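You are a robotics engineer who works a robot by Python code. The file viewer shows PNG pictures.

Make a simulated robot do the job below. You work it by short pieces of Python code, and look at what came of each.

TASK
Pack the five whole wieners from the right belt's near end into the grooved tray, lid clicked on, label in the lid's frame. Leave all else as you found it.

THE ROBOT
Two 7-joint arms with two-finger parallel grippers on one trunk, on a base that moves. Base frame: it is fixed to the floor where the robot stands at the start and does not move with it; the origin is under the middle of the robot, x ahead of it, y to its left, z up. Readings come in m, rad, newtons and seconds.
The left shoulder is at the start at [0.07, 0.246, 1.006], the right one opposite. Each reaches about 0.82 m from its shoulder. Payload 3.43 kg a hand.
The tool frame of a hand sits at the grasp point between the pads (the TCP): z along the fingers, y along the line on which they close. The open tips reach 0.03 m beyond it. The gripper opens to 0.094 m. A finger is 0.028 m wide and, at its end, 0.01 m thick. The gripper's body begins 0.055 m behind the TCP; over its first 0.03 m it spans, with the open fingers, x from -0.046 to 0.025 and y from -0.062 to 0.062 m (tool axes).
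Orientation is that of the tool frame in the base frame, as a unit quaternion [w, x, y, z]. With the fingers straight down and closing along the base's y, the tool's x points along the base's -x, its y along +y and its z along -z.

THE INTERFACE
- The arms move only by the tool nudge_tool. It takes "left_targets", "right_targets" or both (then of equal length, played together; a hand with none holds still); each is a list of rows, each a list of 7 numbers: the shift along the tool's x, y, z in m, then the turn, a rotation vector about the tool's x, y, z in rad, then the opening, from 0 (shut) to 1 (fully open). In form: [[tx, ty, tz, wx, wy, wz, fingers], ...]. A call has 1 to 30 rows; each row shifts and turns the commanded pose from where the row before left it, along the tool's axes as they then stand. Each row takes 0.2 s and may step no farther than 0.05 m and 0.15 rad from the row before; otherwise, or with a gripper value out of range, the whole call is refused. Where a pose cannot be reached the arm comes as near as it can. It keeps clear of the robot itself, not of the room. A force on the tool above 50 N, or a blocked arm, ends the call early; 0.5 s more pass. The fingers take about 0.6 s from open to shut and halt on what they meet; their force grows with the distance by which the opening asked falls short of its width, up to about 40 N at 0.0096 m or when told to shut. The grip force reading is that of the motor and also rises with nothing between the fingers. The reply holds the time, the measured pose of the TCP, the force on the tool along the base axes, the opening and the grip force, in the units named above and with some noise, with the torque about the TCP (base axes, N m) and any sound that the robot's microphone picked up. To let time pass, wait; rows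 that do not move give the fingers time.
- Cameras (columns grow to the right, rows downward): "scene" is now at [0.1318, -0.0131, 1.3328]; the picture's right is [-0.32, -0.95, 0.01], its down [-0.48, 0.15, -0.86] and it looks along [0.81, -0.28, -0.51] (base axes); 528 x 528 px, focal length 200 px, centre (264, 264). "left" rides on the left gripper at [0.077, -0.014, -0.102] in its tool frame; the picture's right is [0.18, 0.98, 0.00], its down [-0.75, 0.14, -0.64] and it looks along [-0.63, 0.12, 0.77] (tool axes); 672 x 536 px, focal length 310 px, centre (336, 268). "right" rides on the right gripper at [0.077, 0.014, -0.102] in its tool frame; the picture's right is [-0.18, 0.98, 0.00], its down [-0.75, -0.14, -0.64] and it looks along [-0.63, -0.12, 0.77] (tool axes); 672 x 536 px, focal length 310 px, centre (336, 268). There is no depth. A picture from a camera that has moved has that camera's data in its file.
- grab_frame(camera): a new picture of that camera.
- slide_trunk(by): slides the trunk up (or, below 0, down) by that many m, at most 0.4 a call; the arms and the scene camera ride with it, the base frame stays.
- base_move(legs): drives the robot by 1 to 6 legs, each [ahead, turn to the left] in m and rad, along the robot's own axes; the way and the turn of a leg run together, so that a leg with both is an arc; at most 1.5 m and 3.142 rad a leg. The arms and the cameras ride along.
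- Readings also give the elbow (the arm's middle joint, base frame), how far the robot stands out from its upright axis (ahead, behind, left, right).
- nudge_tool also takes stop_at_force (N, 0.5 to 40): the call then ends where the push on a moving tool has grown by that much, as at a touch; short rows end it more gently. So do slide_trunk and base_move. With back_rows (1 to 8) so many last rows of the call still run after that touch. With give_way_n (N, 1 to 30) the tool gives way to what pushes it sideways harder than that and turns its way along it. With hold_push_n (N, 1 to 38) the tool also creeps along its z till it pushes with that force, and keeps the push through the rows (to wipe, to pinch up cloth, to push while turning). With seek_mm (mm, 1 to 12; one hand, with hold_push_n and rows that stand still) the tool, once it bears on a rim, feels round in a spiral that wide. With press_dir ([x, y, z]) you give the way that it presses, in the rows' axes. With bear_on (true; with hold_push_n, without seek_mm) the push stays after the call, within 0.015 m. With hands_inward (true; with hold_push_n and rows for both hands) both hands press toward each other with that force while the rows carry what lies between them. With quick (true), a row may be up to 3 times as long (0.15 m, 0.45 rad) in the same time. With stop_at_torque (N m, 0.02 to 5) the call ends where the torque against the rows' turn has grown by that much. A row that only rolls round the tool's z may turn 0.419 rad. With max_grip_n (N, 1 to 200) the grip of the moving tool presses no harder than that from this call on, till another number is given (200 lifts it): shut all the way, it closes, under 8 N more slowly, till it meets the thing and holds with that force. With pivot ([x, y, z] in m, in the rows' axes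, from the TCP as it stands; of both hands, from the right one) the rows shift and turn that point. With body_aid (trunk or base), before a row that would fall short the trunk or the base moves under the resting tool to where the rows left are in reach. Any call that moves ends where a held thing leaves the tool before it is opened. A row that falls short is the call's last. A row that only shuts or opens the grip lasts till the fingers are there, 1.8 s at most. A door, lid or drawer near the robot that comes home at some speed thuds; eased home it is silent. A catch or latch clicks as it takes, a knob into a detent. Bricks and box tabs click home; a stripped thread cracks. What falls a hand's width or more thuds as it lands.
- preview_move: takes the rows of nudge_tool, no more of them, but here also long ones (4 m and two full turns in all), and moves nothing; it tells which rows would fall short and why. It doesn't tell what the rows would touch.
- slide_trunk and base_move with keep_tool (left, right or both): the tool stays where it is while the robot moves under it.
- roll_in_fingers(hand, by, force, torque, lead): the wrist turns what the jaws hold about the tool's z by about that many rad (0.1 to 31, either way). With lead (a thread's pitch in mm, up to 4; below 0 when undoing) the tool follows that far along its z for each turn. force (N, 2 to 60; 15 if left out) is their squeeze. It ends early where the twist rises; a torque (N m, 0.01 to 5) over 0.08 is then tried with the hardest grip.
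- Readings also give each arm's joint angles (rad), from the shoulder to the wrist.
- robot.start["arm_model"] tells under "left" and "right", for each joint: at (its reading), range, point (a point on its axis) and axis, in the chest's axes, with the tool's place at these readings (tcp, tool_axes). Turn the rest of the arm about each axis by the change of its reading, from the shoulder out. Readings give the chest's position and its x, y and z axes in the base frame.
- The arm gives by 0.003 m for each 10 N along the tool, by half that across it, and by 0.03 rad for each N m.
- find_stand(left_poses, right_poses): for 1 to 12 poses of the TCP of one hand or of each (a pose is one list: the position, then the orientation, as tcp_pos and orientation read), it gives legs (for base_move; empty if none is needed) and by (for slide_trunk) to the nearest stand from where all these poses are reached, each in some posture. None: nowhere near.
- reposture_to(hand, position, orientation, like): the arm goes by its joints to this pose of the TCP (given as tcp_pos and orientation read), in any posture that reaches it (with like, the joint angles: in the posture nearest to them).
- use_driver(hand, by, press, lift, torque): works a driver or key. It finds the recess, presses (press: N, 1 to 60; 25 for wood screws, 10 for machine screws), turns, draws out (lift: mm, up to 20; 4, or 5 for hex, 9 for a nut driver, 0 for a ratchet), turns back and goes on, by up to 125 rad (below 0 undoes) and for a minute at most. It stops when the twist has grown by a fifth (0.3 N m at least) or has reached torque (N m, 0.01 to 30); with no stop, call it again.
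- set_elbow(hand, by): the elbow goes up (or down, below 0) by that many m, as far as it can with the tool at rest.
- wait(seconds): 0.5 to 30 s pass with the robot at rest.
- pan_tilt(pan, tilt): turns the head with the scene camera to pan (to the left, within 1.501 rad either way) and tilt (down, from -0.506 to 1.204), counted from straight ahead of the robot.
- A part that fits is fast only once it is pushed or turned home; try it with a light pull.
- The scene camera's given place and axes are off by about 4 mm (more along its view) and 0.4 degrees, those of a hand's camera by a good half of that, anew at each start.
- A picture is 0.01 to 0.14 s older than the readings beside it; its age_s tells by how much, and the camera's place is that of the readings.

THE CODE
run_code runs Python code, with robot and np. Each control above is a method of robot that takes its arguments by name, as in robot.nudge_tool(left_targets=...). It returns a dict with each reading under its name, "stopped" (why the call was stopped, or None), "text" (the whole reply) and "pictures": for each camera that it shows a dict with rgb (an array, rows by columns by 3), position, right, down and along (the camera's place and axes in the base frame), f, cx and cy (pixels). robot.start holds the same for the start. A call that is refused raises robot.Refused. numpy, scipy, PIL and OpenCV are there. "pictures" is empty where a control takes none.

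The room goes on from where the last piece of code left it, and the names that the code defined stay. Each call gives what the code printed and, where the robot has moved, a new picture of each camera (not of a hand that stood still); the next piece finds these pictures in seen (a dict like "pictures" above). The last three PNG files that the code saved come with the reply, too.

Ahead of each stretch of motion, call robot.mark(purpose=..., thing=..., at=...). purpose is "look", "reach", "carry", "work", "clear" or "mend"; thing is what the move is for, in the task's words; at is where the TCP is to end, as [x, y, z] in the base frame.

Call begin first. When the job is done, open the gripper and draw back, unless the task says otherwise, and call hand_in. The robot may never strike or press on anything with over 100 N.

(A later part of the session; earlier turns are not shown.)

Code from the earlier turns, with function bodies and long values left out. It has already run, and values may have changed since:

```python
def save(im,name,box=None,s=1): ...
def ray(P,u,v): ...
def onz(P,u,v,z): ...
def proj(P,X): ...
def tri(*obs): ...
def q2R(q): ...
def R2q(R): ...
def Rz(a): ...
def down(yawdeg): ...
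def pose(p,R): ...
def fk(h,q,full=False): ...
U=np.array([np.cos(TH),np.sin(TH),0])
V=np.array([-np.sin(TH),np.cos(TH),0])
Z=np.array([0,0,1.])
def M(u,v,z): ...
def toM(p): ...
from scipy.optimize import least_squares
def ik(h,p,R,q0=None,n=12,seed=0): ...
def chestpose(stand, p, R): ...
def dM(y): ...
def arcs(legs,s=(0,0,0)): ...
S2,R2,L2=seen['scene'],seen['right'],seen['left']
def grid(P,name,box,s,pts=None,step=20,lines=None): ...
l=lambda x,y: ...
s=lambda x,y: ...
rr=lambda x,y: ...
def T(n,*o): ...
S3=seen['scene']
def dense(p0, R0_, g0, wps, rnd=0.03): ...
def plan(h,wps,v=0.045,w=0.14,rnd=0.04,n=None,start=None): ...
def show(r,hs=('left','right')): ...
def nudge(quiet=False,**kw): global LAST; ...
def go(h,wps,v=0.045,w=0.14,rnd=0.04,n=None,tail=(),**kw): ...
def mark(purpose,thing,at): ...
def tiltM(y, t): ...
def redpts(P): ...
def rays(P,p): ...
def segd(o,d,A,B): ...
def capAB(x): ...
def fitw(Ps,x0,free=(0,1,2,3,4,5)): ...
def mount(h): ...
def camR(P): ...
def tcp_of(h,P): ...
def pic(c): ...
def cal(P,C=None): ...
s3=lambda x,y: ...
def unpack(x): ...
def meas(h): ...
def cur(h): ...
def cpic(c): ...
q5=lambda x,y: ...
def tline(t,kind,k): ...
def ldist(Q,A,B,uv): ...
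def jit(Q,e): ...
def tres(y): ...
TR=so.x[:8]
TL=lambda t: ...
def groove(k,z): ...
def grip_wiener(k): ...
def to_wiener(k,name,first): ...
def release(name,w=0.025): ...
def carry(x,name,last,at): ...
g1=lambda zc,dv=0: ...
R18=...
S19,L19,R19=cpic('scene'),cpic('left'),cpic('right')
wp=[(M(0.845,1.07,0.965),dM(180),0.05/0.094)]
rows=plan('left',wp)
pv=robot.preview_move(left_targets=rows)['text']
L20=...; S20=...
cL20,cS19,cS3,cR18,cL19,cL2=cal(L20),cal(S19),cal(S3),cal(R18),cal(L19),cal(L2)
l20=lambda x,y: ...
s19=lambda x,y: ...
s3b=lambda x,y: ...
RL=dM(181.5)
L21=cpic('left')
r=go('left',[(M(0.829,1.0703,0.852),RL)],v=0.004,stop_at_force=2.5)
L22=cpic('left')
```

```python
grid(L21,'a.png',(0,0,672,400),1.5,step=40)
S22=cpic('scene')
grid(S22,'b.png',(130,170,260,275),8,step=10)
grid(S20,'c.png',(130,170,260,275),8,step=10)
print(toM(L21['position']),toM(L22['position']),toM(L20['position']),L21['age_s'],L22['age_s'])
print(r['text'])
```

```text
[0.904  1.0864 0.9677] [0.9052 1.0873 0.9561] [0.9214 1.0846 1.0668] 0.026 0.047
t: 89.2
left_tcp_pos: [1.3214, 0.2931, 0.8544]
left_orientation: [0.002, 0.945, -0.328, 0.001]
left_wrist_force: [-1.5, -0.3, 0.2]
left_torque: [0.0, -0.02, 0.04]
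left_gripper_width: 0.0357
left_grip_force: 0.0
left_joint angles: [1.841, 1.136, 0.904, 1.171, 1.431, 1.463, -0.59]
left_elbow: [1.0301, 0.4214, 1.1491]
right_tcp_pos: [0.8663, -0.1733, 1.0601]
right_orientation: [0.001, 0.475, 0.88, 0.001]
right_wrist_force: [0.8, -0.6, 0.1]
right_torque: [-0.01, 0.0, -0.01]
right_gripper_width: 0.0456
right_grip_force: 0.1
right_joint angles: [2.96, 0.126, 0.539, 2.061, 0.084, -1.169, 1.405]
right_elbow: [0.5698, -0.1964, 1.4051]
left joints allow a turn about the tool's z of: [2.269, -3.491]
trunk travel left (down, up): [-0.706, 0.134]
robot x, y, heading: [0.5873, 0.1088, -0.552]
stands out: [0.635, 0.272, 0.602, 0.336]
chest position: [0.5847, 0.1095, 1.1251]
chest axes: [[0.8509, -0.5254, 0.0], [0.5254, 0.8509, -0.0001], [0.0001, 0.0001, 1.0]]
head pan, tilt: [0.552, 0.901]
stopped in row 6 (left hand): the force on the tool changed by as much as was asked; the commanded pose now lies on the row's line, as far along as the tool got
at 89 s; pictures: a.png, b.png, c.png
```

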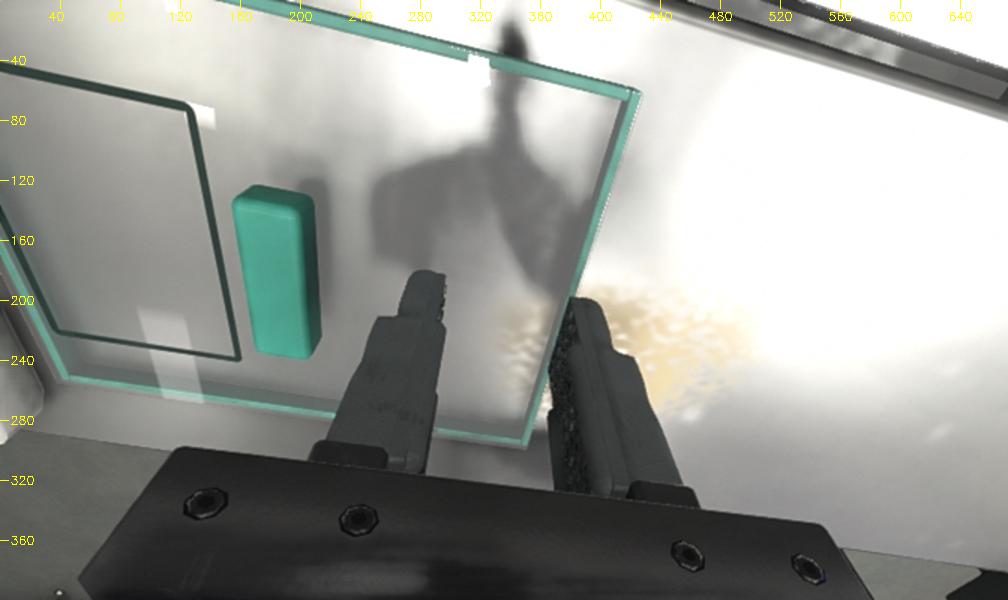

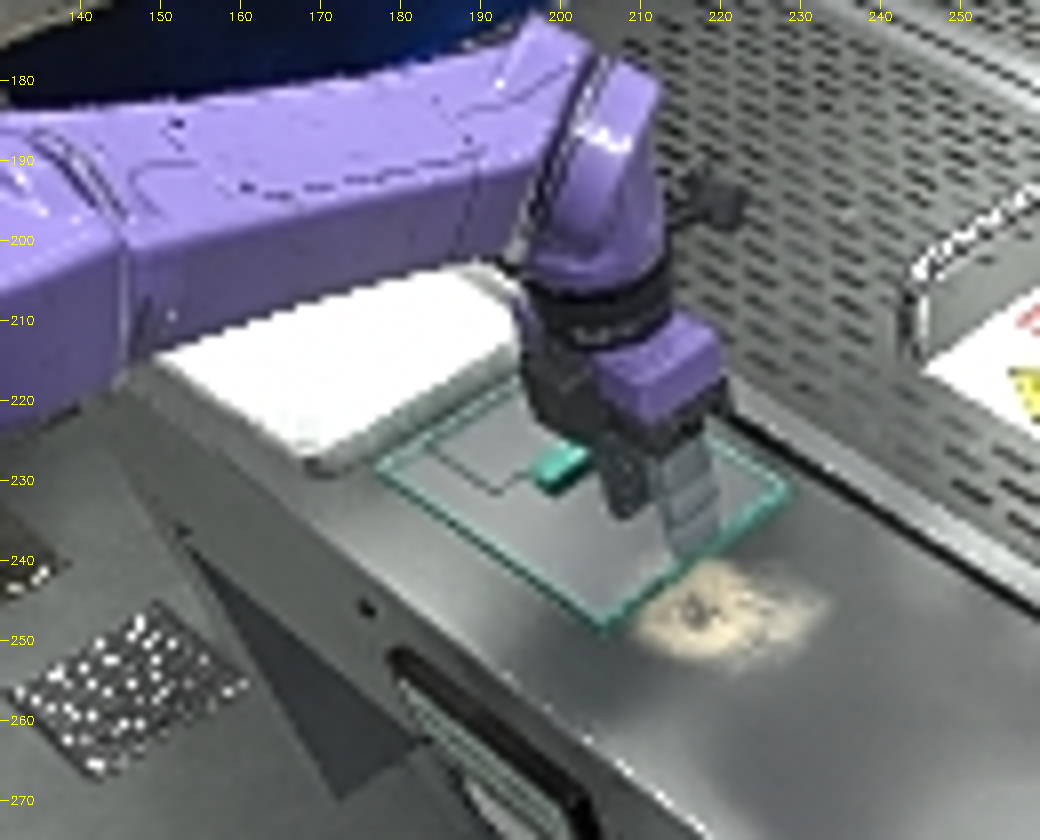

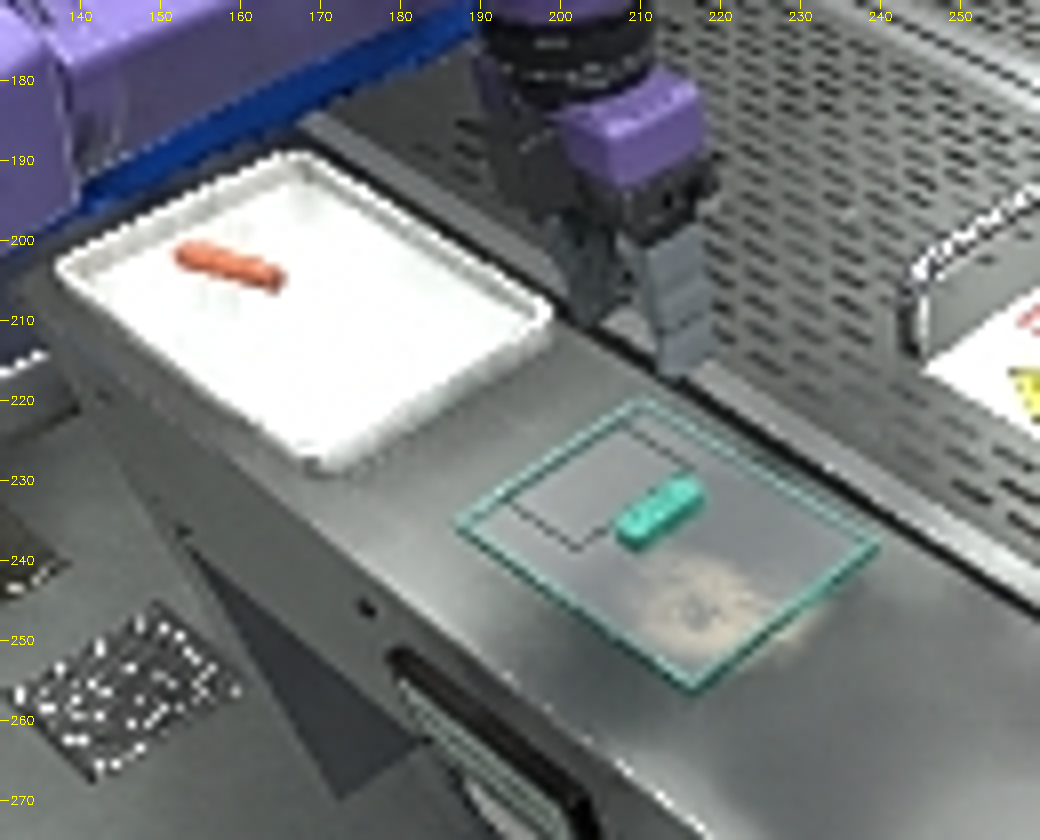

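```python
def greenpts(P):
    im=P['rgb'].astype(float);g=im[...,1]-im[...,0]
    return g
cL21,cL22=cal(L21),cal(L22)
ZL=0.8235
for n,p in [('FR',(642,91)),('NR',(528,449)),('NL',(63,381)),('Fedge',(275,0)),('fFR',(191,106)),('fNR',(239,359)),('fNL',(55,332))]: print(n,toM(onz(cL21,p[0]/1.5,p[1]/1.5,ZL)))
for n,p in [('FR',(433,67)),('NR',(354,312.5)),('NL',(29,270))]: print(n,toM(onz(cL22,*p,ZL)))
print([toM(onz(cL21,p[0]/1.5,p[1]/1.5,0.839)) for p in [(231,196),(303,207),(255,358),(312,361)]])
wp=[(M(0.829,1.0703,0.89),None,None),(M(0.829,1.135,0.89),RL,0.04/0.094),(M(0.829,1.135,0.855),None,None)]
print(robot.preview_move(left_targets=plan('left',wp))['text'])
```

```text
FR [0.8965 1.0476 0.8235]
NR [0.7642 1.0429 0.8235]
NL [0.7604 1.226  0.8235]
Fedge [0.8939 1.1378 0.8235]
fFR [0.8672 1.1609 0.8235]
fNR [0.7861 1.159  0.8235]
fNL [0.7838 1.2208 0.8235]
FR [0.8965 1.0492 0.8235]
NR [0.7655 1.0444 0.8235]
NL [0.7609 1.2276 0.8235]
[array([0.8521, 1.1464, 0.839 ]), array([0.8534, 1.1284, 0.839 ]), array([0.8003, 1.1459, 0.839 ]), array([0.8033, 1.1277, 0.839 ])]
every row is in reach
at 89 s; pictures: scene
```

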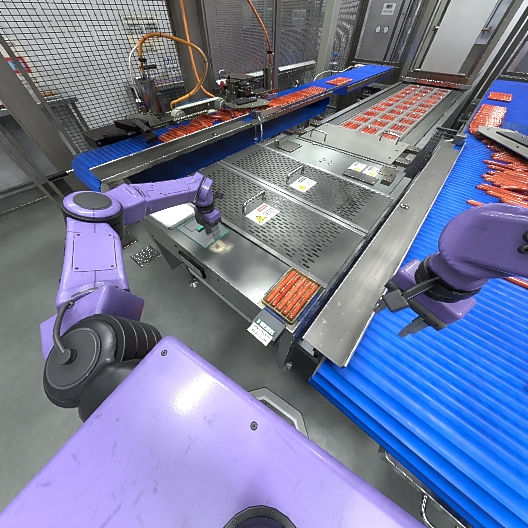

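```python
LC=(0.8285,1.137)
mark('mend','lid, which has shifted',M(*LC,0.855))
r=go('left',[(M(0.829,1.0703,0.888),None,None),(M(*LC,0.888),RL,0.038/0.094),(M(*LC,0.875),None,None)],v=0.03,rnd=0.015)
L23=cpic('left');print(toM(cur('left')[0]))
def rect(c,yaw,hu,hv):
    a=U*np.cos(yaw)+V*np.sin(yaw);b=np.cross(Z,a)
    return [c+a*i*hu+b*j*hv for i,j in [(1,1),(1,-1),(-1,-1),(-1,1),(1,1)]]
grid(cal(L23),'a.png',(0,0,672,400),1.7,step=40,lines=[rect(M(*LC,ZL),np.radians(1.5),.066,.092),rect(M(*LC,.839),np.radians(1.5),.025,.009)])
```

```text
t 90.9 stopped: None
  left [0.8277 1.1367 0.8752] x [ 1.     0.022 -0.003] z [-0.003  0.001 -1.   ] F [0.8, -0.5, 0.1] w 0.0359 gf 0.1 q [1.78, 1.044, 0.911, 0.827, 1.525, 1.55, -0.878] elb [0.55 0.97 1.14]
  > left joints allow a turn about the tool's z of: [2.094, -3.84]
[0.8278 1.1372 0.8749]
at 91 s; pictures: scene, left, a.png
```

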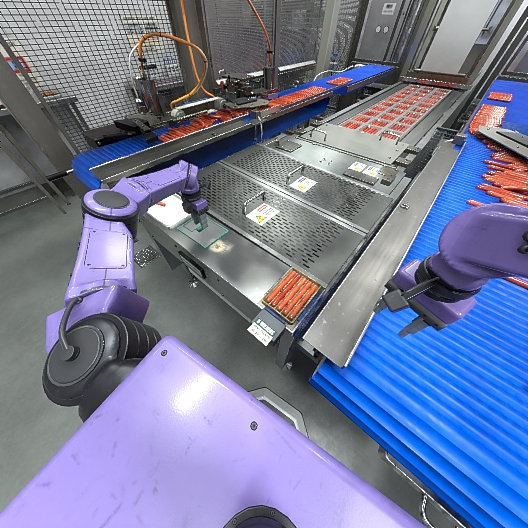

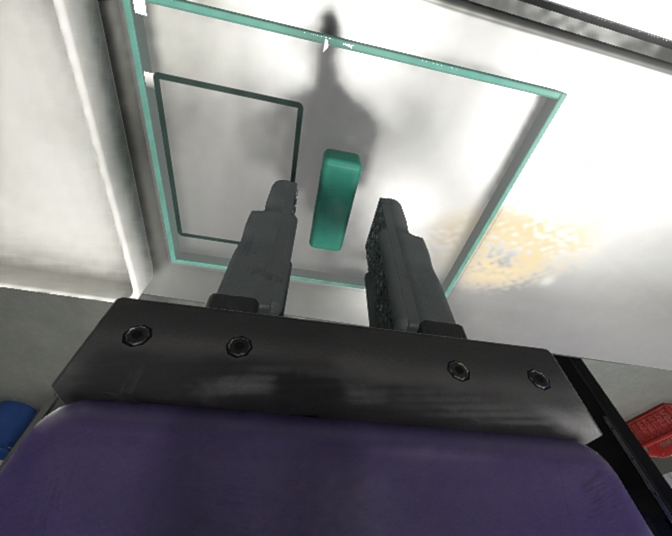

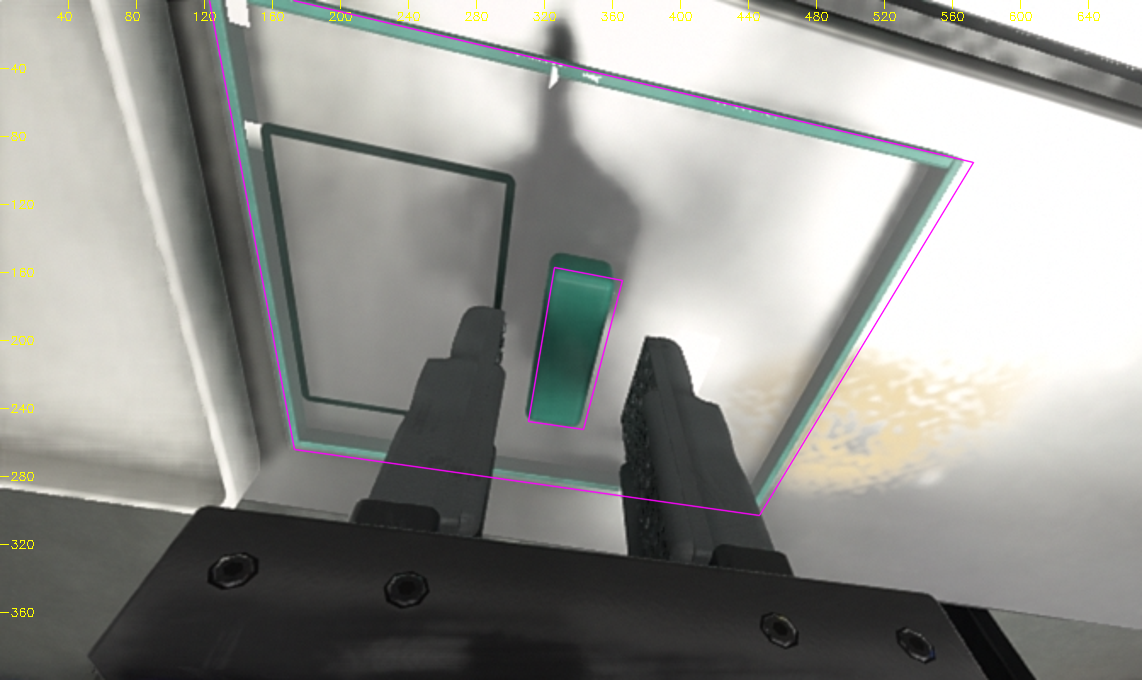

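```python
LC=(0.829,1.138)
mark('reach','lid',M(*LC,0.8548))
r=go('left',[(M(*LC,0.8548),RL,0.03/0.094)],v=0.012)
P=cpic('left');im=P['rgb'].astype(int)[150:230,300:370];m=(im[...,1]-im[...,0])>35
print(m.sum(),np.argwhere(m).mean(0)+[150,300])
if m.sum()>1500 and abs(r['left_wrist_force'][2])<5:
    r=nudge(left_targets=[[0,0,0,0,0,0,0.0]],max_grip_n=30)
    L24=cpic('left');print(toM(cur('left')[0]))
    grid(L24,'a.png',(60,0,640,330),2,step=20)
```

```text
t 92.0 stopped: None
  left [0.8297 1.1374 0.8563] x [ 1.     0.031 -0.001] z [-0.001  0.004 -1.   ] F [-0.1, 0.2, -0.1] w 0.0299 gf 0.1 q [1.714, 1.018, 0.929, 0.784, 1.566, 1.51, -0.873] elb [0.55 0.97 1.13]
  > left joints allow a turn about the tool's z of: [2.094, -3.84]
1869 [197.0894 340.0251]
t 93.1 stopped: None
  left [0.8299 1.1376 0.856 ] x [ 1.     0.031 -0.001] z [-0.001  0.004 -1.   ] F [-0.3, 0.7, 0.7] w 0.0167 gf 27.8 q [1.71, 1.016, 0.929, 0.778, 1.567, 1.51, -0.876] elb [0.56 0.97 1.13]
  > left_mean force: [-0.03, 0.31, 0.28]
  > right_mean force: [0.02, 0.08, -0.21]
  > left joints allow a turn about the tool's z of: [2.094, -3.84]
[0.83   1.1371 0.8555]
at 93 s; pictures: scene, left, a.png
```

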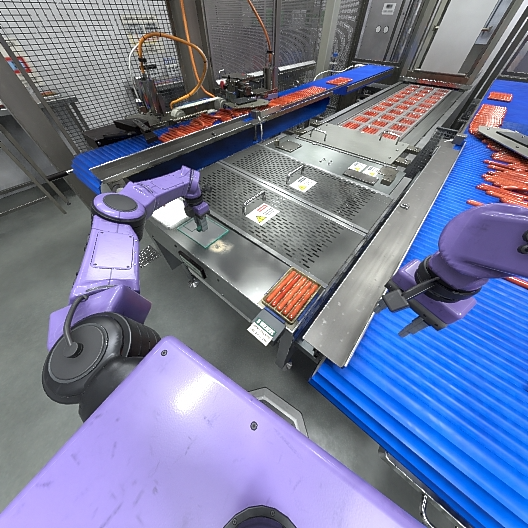

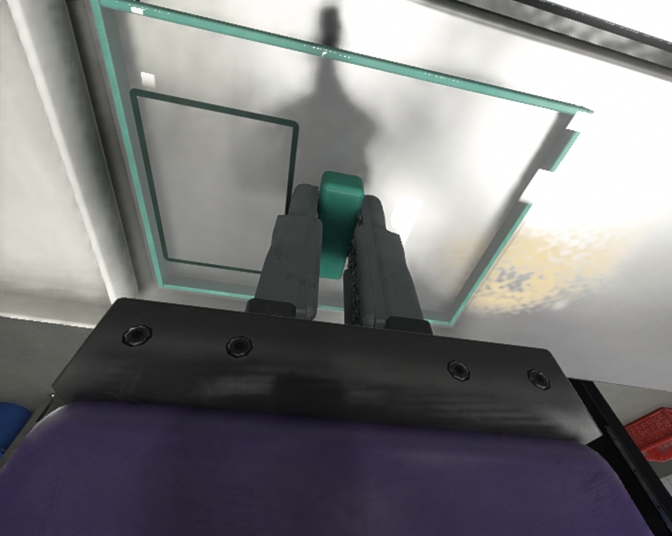

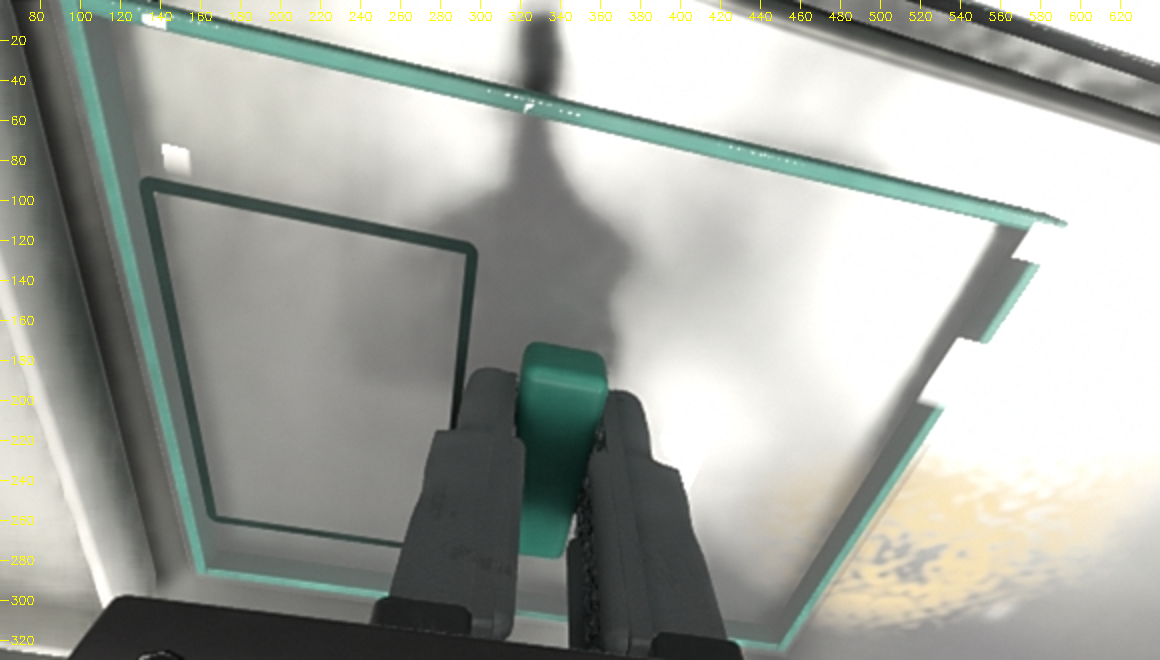

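```python
RLT=dM(270+np.degrees(TR[2]))
wp=[(M(*LC,0.92),None),(M(TR[0],TR[1],0.92),RLT),(M(TR[0],TR[1],0.888),None)]
rows=plan('left',wp,rnd=0.04)
pv=robot.preview_move(left_targets=rows+[[0,0,0.02,0,0,0,0]])['text'];print(len(rows),pv)
if 'fall short' not in pv:
    mark('carry','lid onto the grooved tray',M(TR[0],TR[1],0.873));r=nudge(left_targets=rows)
    L25=cpic('left');print(toM(cur('left')[0]));S25=cpic('scene');R25=cpic('right')
    grid(L25,'a.png',(60,0,640,330),2,step=20)
    grid(R25,'b.png',(500,0,672,170),5,step=20)
```

```text
15 every row is in reach
t 96.5 stopped: None
  left [0.8087 0.6539 0.8889] x [0.007 1.    0.001] z [-0.002  0.001 -1.   ] F [-0.1, -0.7, -0.8] w 0.0167 gf 27.6 q [1.819, 0.728, 1.162, 1.95, 1.215, 1.524, 2.152] elb [0.62 0.92 1.17]
  > left joints allow a turn about the tool's z of: [5.061, -0.873]
[0.8085 0.6546 0.8886]
at 96 s; pictures: scene, left, a.png, b.png
```

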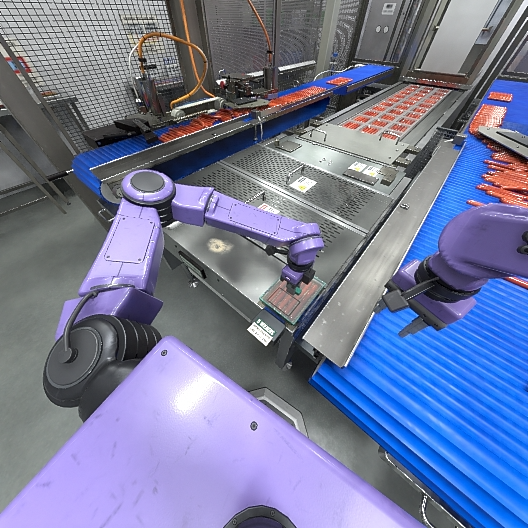

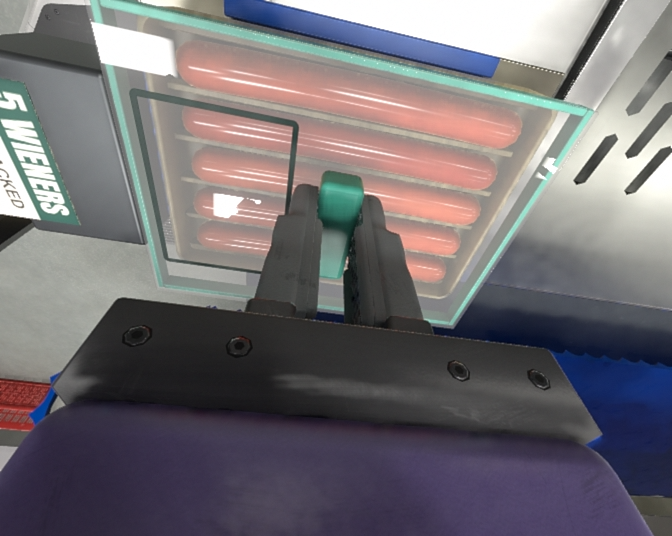

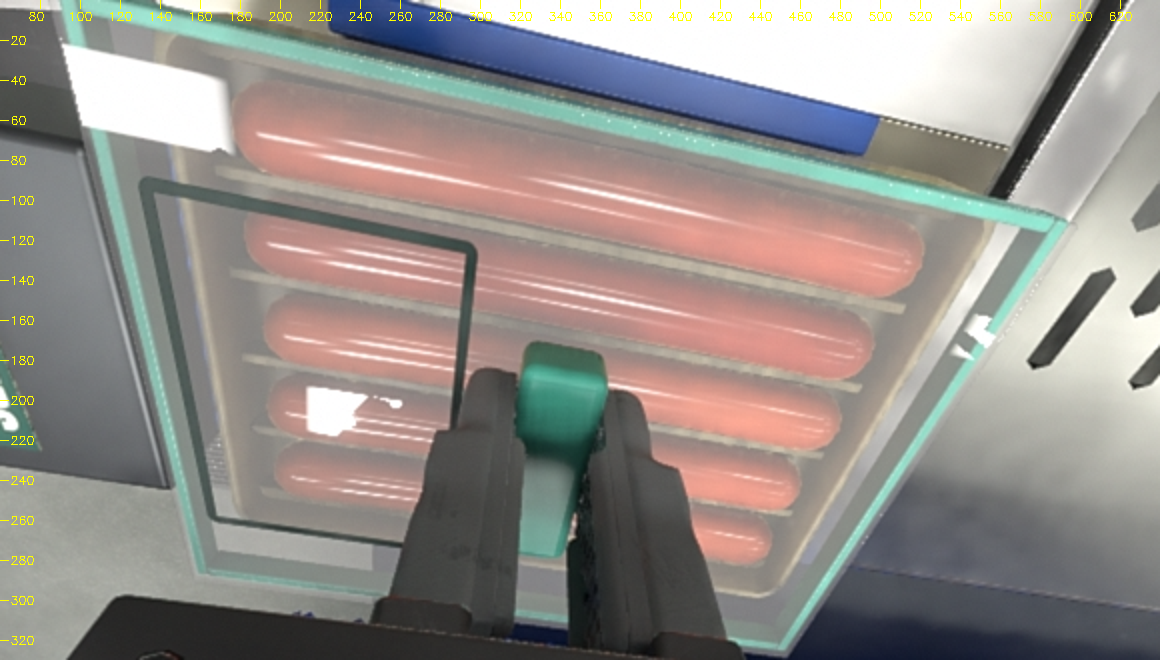

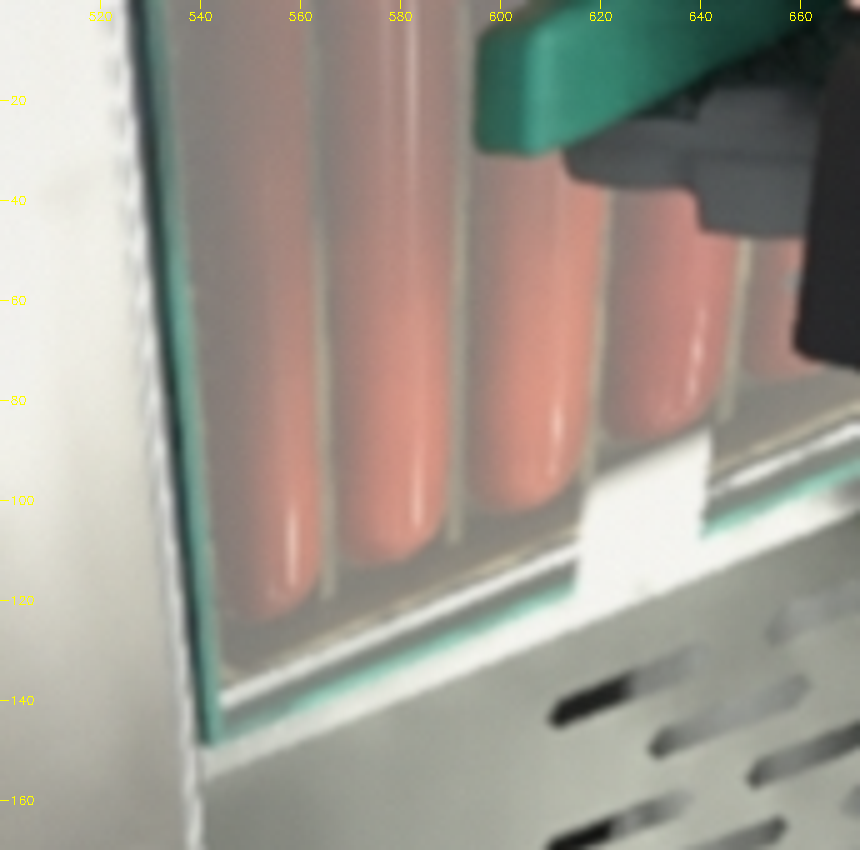

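```python
def avgpic(c,n=4):
    Ps=[cpic(c) for i in range(n)];P=dict(Ps[0]);P['rgb']=np.mean([p['rgb'].astype(float) for p in Ps],0).astype(np.uint8);return P
def enh(P,lo=90,hi=220):
    Q=dict(P);Q['rgb']=np.clip((P['rgb'].astype(float)-lo)/(hi-lo)*255,0,255).astype(np.uint8);return Q
L25=avgpic('left');cL25=cal(L25)
grid(enh(cL25),'a.png',(80,0,290,310),3.6)
grid(enh(cL25),'b.png',(390,70,610,340),4)
```

```text
at 96 s; pictures: a.png, b.png
```

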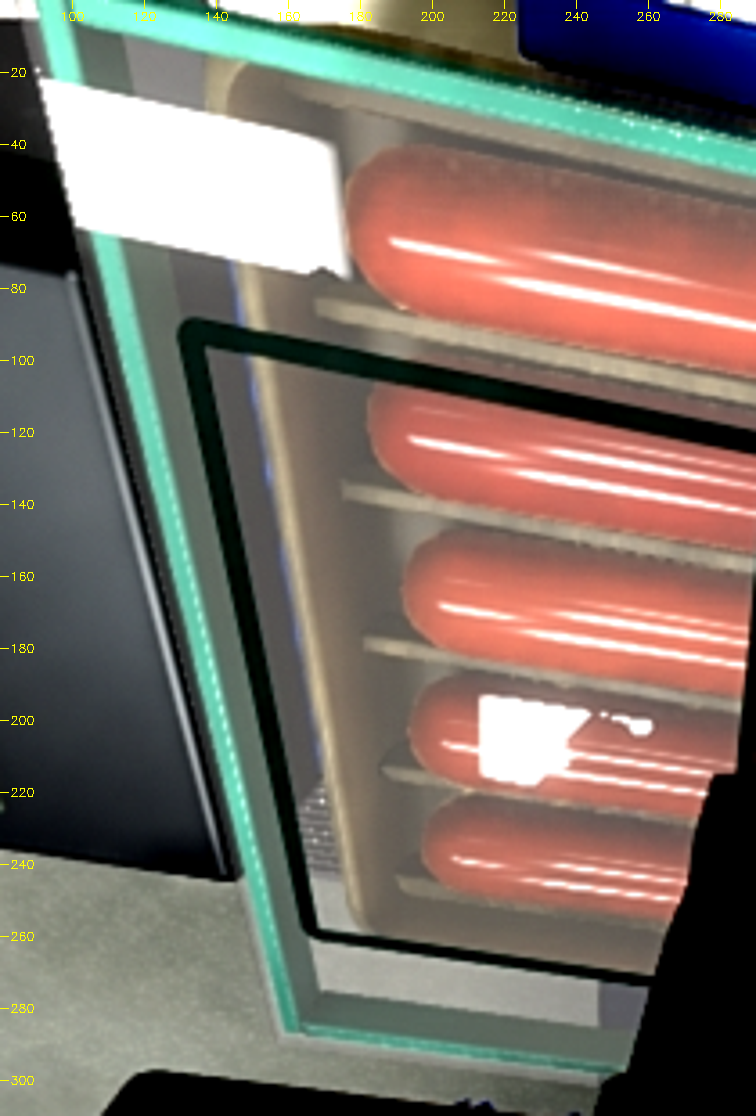

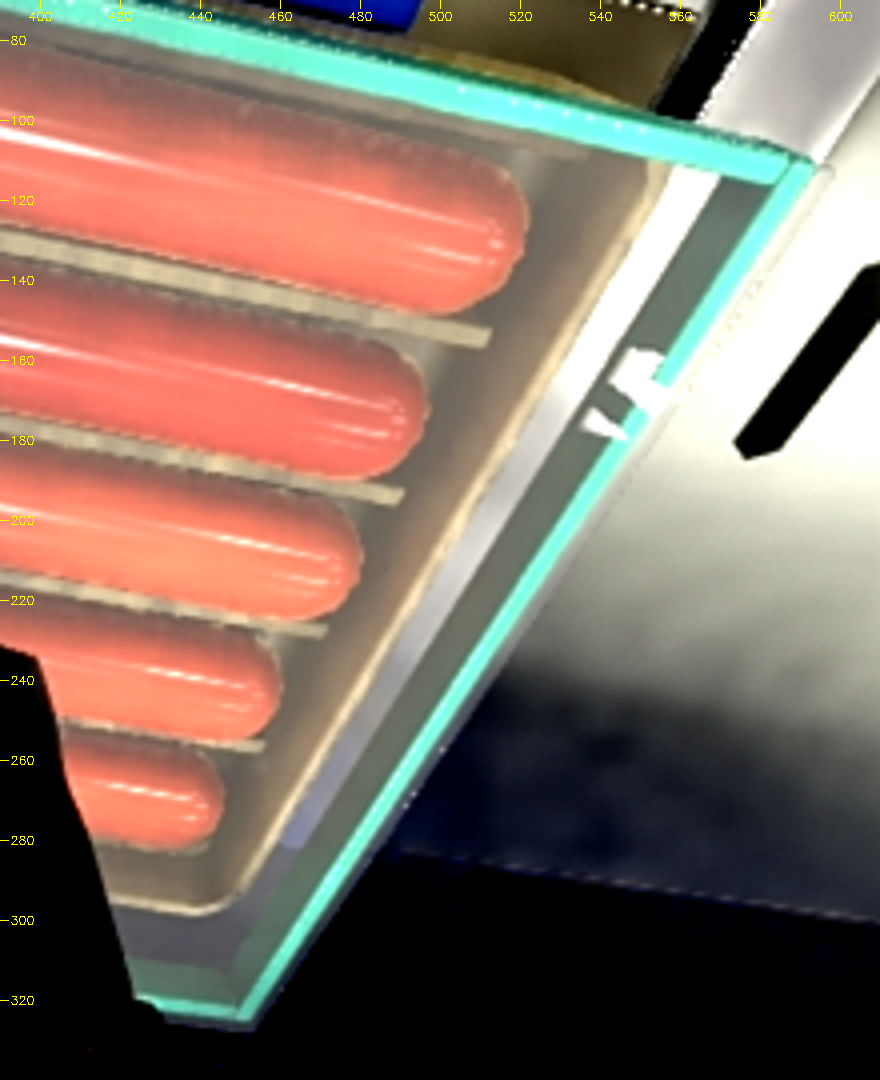

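```python
a_=lambda x,y:(80+x/3.6,y/3.6); b_=lambda x,y:(390+x/4,70+y/4)
O2=[('end',-1,a_(208,105)),('end',-1,a_(272,450)),('end',-1,a_(347,900)),('end',1,b_(662,195)),('end',1,b_(470,523)),('end',1,b_(248,890)),('side',-1,b_(115,905)),('side',-1,b_(190,915)),
('rib',1.5,a_(320,308)),('rib',1.5,b_(485,337)),('rib',.5,a_(347,491)),('rib',.5,b_(398,497)),('rib',-.5,a_(368,643)),('rib',-.5,b_(320,631)),('rib',-1.5,a_(388,772)),('rib',-1.5,b_(258,747))]
for fixz in (False,True):
    def f2(y):
        t=TR.copy();t[:3]=y[:3];t[5]=0.8385 if fixz else y[3];t[6]=y[4];t[3]=y[5] if fixz else 0.088
        return [ldist(cL25,*tline(t,kd,k),o) for kd,k,o in O2]
    so=least_squares(f2,[*TR[:3],.839,.828,.088],x_scale=.001);print('tray',so.x,so.fun.round(1))
O3=[('end',-1,a_(36,0)),('end',-1,a_(91,235)),('end',-1,a_(282,1030)),('end',1,b_(812,168)),('end',1,b_(520,612)),('end',1,b_(251,1018)),('side',-1,a_(290,1035)),('side',-1,a_(610,1077)),('side',-1,b_(245,1021))]
O4=[('end',-1,a_(122,235)),('end',-1,a_(298,1020)),('end',1,b_(775,184)),('end',1,b_(240,1005)),('side',1,a_(90,24)),('side',1,a_(756,178)),('side',1,b_(770,184)),('side',-1,a_(320,1027)),('side',-1,b_(230,1006))]
FRM=[((-1,1),a_(191,332)),((-1,-1),a_(311,934)),((1,1),(295.5,124))]
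pc=cur('left')[0]
for dz in (0.0315,0.0335):
    def f3(y):
        t=np.r_[y[:5],pc[2]-dz,0,0];t2=t.copy();t2[3:5]-=y[5]
        return [ldist(cL25,*tline(t,kd,k),o) for kd,k,o in O3]+[ldist(cL25,*tline(t2,kd,k),o) for kd,k,o in O4]
    so=least_squares(f3,[*TR[:3],.092,.066,.002],x_scale=.001);print('lid',dz,so.x,so.fun.round(1))
    print([toM(onz(cL25,*o,pc[2]-dz)) for _,o in FRM])
print(toM(tcp_of('left',L25)[0]),toM(tcp_of('left',L25)[1].T))
```

```text
tray [0.81   0.6574 0.0012 0.8401 0.8288 0.088 ] [-0.5  0.6 -0.4 -0.   0.6 -0.3 -0.3 -0.4  0.4 -0.1  0.1  0.2 -0.2  0.1
 -0.4  0.1]
tray [ 0.8101  0.6568  0.0005 -7.0424  0.8274  0.089 ] [-0.4  0.7 -0.2 -0.2  0.5 -0.3  0.6  0.5 -0.1 -0.8 -0.  -0.1  0.   0.2
  0.1  0.3]
lid 0.0315 [ 0.8077  0.6547 -0.002   0.0912  0.0655  0.0029] [ 0.1 -0.3 -0.  -0.2  0.  -0.2  0.2  0.2 -0.3  0.2  0.   0.5 -0.4 -0.2
  0.3 -0.   0.4 -0.5]
[array([0.7243, 0.6932, 0.8571]), array([0.724 , 0.6117, 0.8571]), array([0.7856, 0.6933, 0.8571])]
lid 0.0335 [ 0.8079  0.6536 -0.002   0.0926  0.0665  0.0029] [ 0.1 -0.3 -0.  -0.2  0.  -0.2  0.2  0.2 -0.3  0.2  0.   0.5 -0.4 -0.2
  0.3 -0.   0.4 -0.5]
[array([0.7233, 0.6926, 0.8551]), array([0.723 , 0.6099, 0.8551]), array([0.7855, 0.6928, 0.8551])]
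[0.8082 0.6553 0.8884] [[ 0.0055  1.      0.0022]
 [ 1.     -0.0055 -0.0032]
 [-0.0032  0.0022 -1.    ]]
at 96 s; pictures: none, as the robot has not moved
```

```python
def rel(h,d,dyaw=0,**kw):
    p,R=cur(h);return go(h,[(p+M(*d),Rz(dyaw)@R)],**kw)
r=rel('left',(0.0022,0.0027,-0.009),0.003,v=0.008)
L26=avgpic('left');cL26=cal(L26);pc=cur('left')[0];print(toM(pc))
grid(enh(cL26),'a.png',(80,0,290,310),3.6)
grid(enh(cL26),'b.png',(390,70,610,340),4)
```

```text
t 97.4 stopped: None
  left [0.8115 0.6585 0.8792] x [0.007 1.    0.001] z [-0.002  0.001 -1.   ] F [0.8, -1.1, 0.5] w 0.0167 gf 27.7 q [1.803, 0.728, 1.152, 1.936, 1.206, 1.506, 2.147] elb [0.62 0.92 1.17]
  > left joints allow a turn about the tool's z of: [5.061, -0.873]
[0.8116 0.6579 0.8799]
at 97 s; pictures: scene, left, a.png, b.png
```

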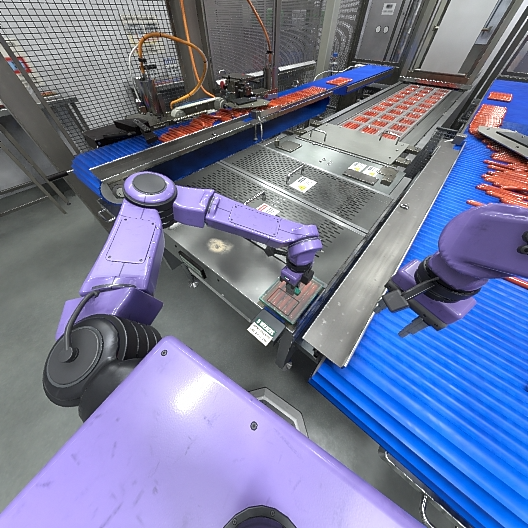

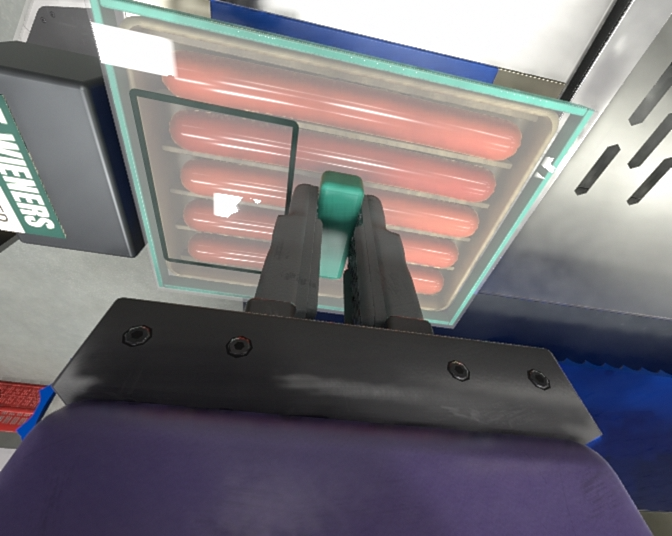

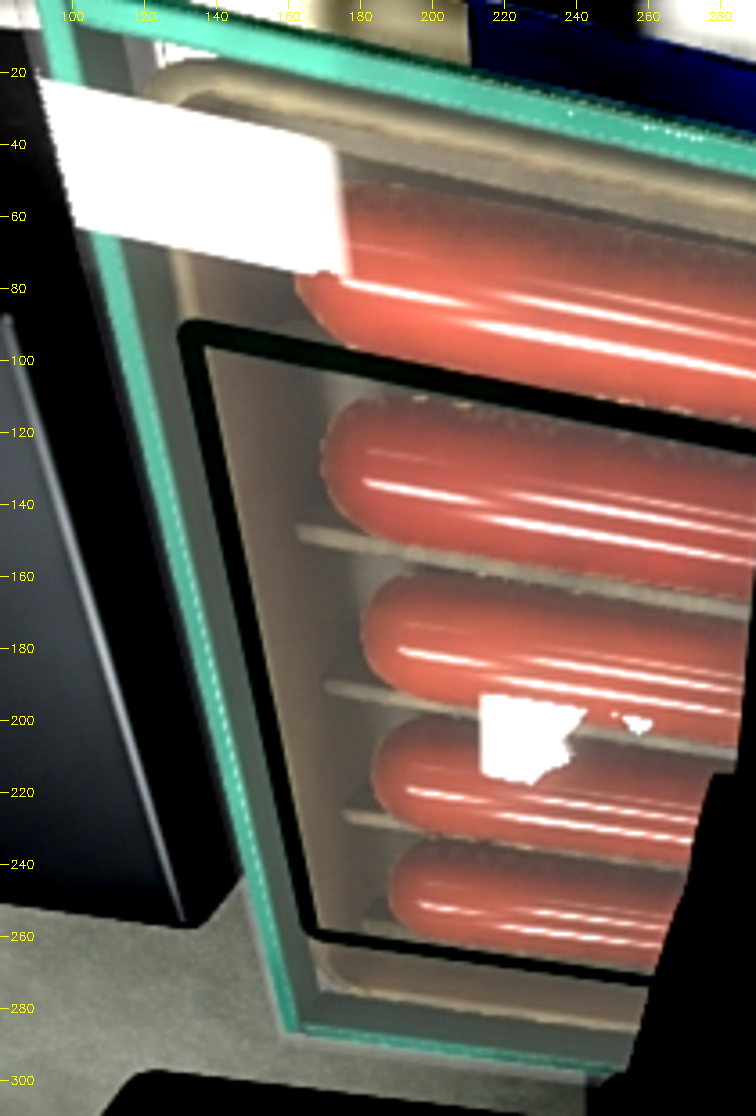

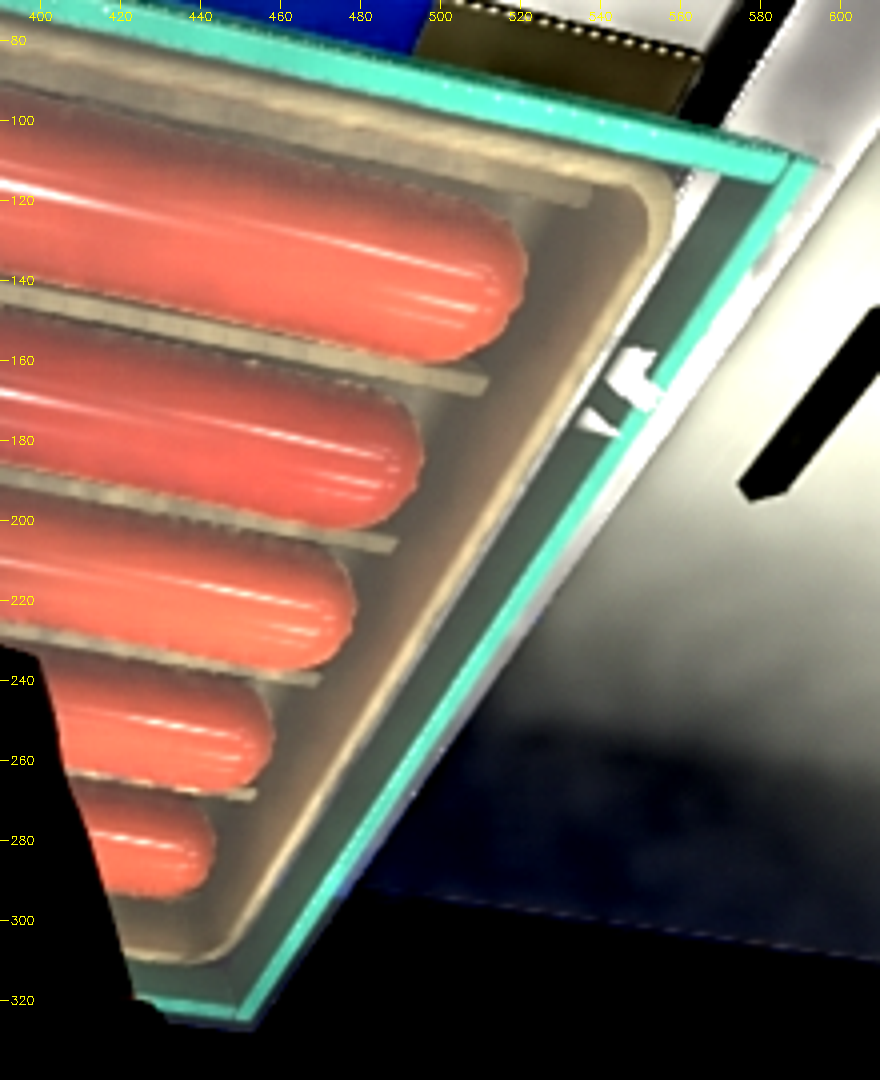

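```python
O2=[('end',-1,a_(170,252)),('end',1,b_(672,235)),('end',1,b_(480,543)),('end',1,b_(238,940)),('side',1,a_(215,58)),('side',1,a_(756,182)),('side',1,b_(625,158)),('side',1,b_(200,68)),
('rib',1.5,b_(482,384)),('rib',1.5,b_(0,297)),('rib',.5,a_(300,533)),('rib',.5,b_(390,545)),('rib',-.5,a_(328,686)),('rib',-.5,b_(315,680)),('rib',-1.5,a_(348,816)),('rib',-1.5,b_(250,795))]
def f2(y):
    t=TR.copy();t[:3]=y[:3];t[5]=y[3];t[6]=y[4]
    return [ldist(cL26,*tline(t,kd,k),o) for kd,k,o in O2]
so=least_squares(f2,[*TR[:3],.839,.828],x_scale=.001);print('tray',so.x,so.fun.round(1))
zr=so.x[4]
for pa,pb in [(a_(296,532),b_(396,546)),(a_(324,685),b_(320,681)),(a_(344,815),b_(255,796))]:
    A,B=toM(onz(cL26,*pa,zr)),toM(onz(cL26,*pb,zr));print('rib mid',(A+B)/2,B-A)
O5=[('end',-1,a_(120,35)),('end',-1,a_(168,250)),('end',-1,a_(319,988)),('end',1,b_(724,176)),('end',1,b_(490,543)),('side',-1,a_(322,992))]
def f3(y):
    t=np.r_[y[:5],pc[2]-0.0315,0,0];t2=t.copy();t2[3:5]-=y[5];t3=t2.copy();t3[5]-=y[6]
    return [ldist(cL26,*tline(t,kd,k),o) for kd,k,o in O3]+[ldist(cL26,*tline(t2,kd,k),o) for kd,k,o in O4]+[ldist(cL26,*tline(t3,kd,k),o) for kd,k,o in O5]
so=least_squares(f3,[*TR[:3],.092,.066,.002,.006],x_scale=.001);print('lid',so.x,so.fun.round(1))
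```

```text
tray [ 0.8106  0.6554 -0.0013  0.8409  0.8288] [ 0.   0.4 -0.4 -0.2 -0.8 -0.5  0.1  1.7 -1.5  0.8  0.4 -0.6  0.2 -0.2
  0.6 -0.1]
rib mid [0.8106 0.6668 0.8288] [0.1709 0.0003 0.    ]
rib mid [0.8108 0.6441 0.8288] [ 0.1705 -0.      0.    ]
rib mid [0.8107 0.6214 0.8288] [0.1707 0.0001 0.    ]
lid [ 0.8112  0.6562 -0.0013  0.0919  0.066   0.0029  0.0076] [ 0.1 -0.3 -0.  -0.2  0.  -0.2  0.3  0.2 -0.4  0.2 -0.   0.5 -0.5 -0.3
  0.3  0.   0.4 -0.5 -0.6  0.5  0.4  0.7 -0.8 -0.1]
at 97 s; pictures: none, as the robot has not moved
```

```python
mark('work','lid, pressed onto the grooved tray',M(0.811,0.657,0.872))
p,R=cur('left')
row=lambda d,g=0.0:[float(x) for x in np.r_[R.T@M(*d),0,0,0,g]]
r=nudge(left_targets=[row((-0.0005,-0.0007,-0.0005))]+[row((0,0,-0.002))]*5,stop_at_force=8)
print(toM(cur('left')[0]),r['left_torque'])
L27=avgpic('left');grid(enh(L27),'a.png',(60,0,640,340),2)
```

```text
t 99.3 stopped: stopped in row 6 (left hand): the force on the tool changed by as much as was asked; the commanded pose now lies on the row's line, as far along as the tool got
  left [0.8106 0.6569 0.8741] x [ 0.009  1.    -0.001] z [ 0.002 -0.001 -1.   ] F [-0.2, -0.5, 0.1] w 0.0167 gf 27.4 q [1.792, 0.726, 1.148, 1.936, 1.199, 1.494, 2.154] elb [0.62 0.91 1.17]
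  > left joints allow a turn about the tool's z of: [5.061, -0.873]
  > stopped in row 6 (left hand): the force on the tool changed by as much as was asked; the commanded pose now lies on the row's line, as far along as the tool got
[0.8105 0.6571 0.8747] [-0.03, 0.01, 0.02]
at 99 s; pictures: scene, left, a.png
```

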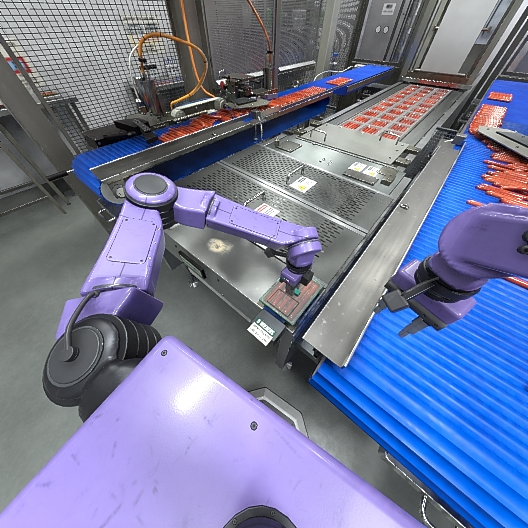

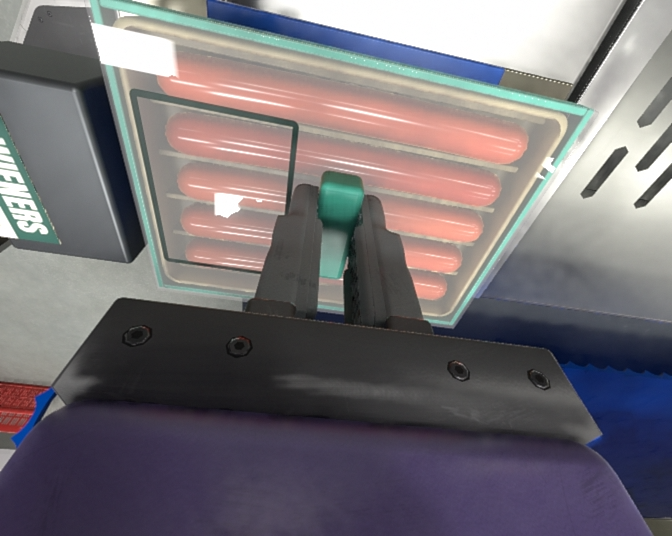

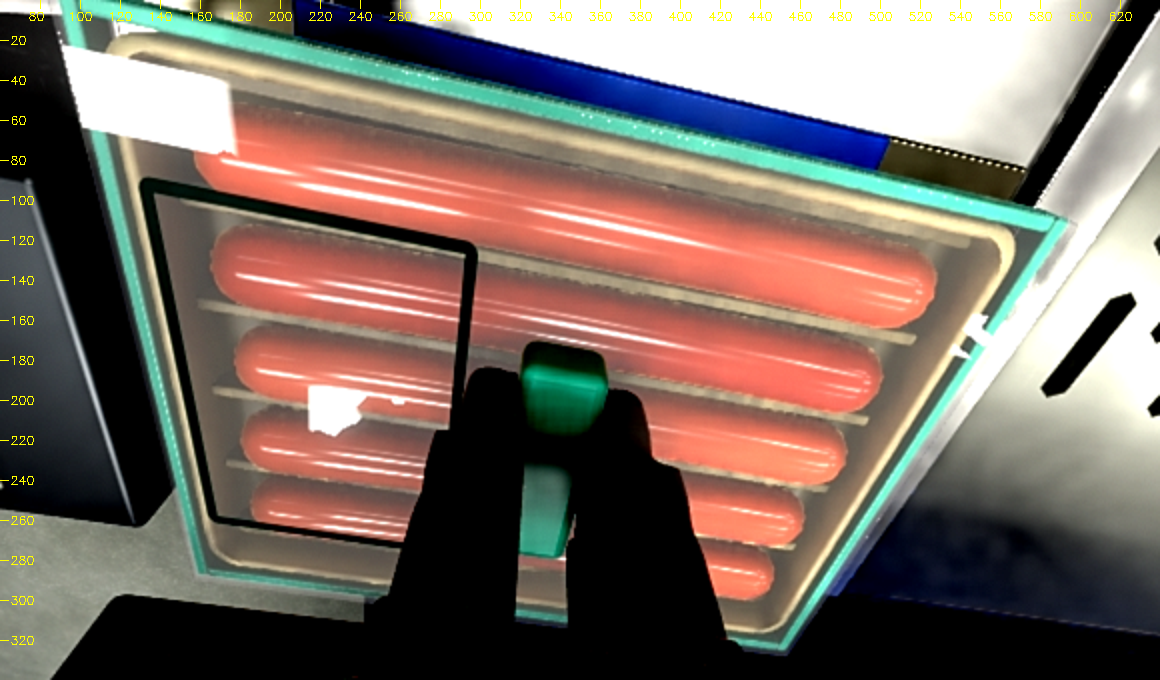

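```python
r=nudge(left_targets=[[0,0,0,0,0,0,0.0]]*7,hold_push_n=25)
print(toM(cur('left')[0]),r['left_torque'])
L28=avgpic('left');grid(enh(L28),'a.png',(60,0,640,340),2)
```

```text
t 100.9 stopped: None
  left [0.8113 0.657  0.8727] x [ 0.004  1.    -0.003] z [ 0.005 -0.003 -1.   ] F [1.2, 3.8, 24.1] w 0.0167 gf 27.5 q [1.785, 0.724, 1.148, 1.929, 1.197, 1.487, 2.154] elb [0.62 0.92 1.16]
  > left_mean force: [1.13, 3.05, 19.0]
  > right_mean force: [0.04, 0.03, 0.11]
  > left joints allow a turn about the tool's z of: [5.236, -0.873]
  > heard: snap
[0.8111 0.657  0.8726] [0.08, 0.11, -0.04]
at 101 s; pictures: scene, a.png
```

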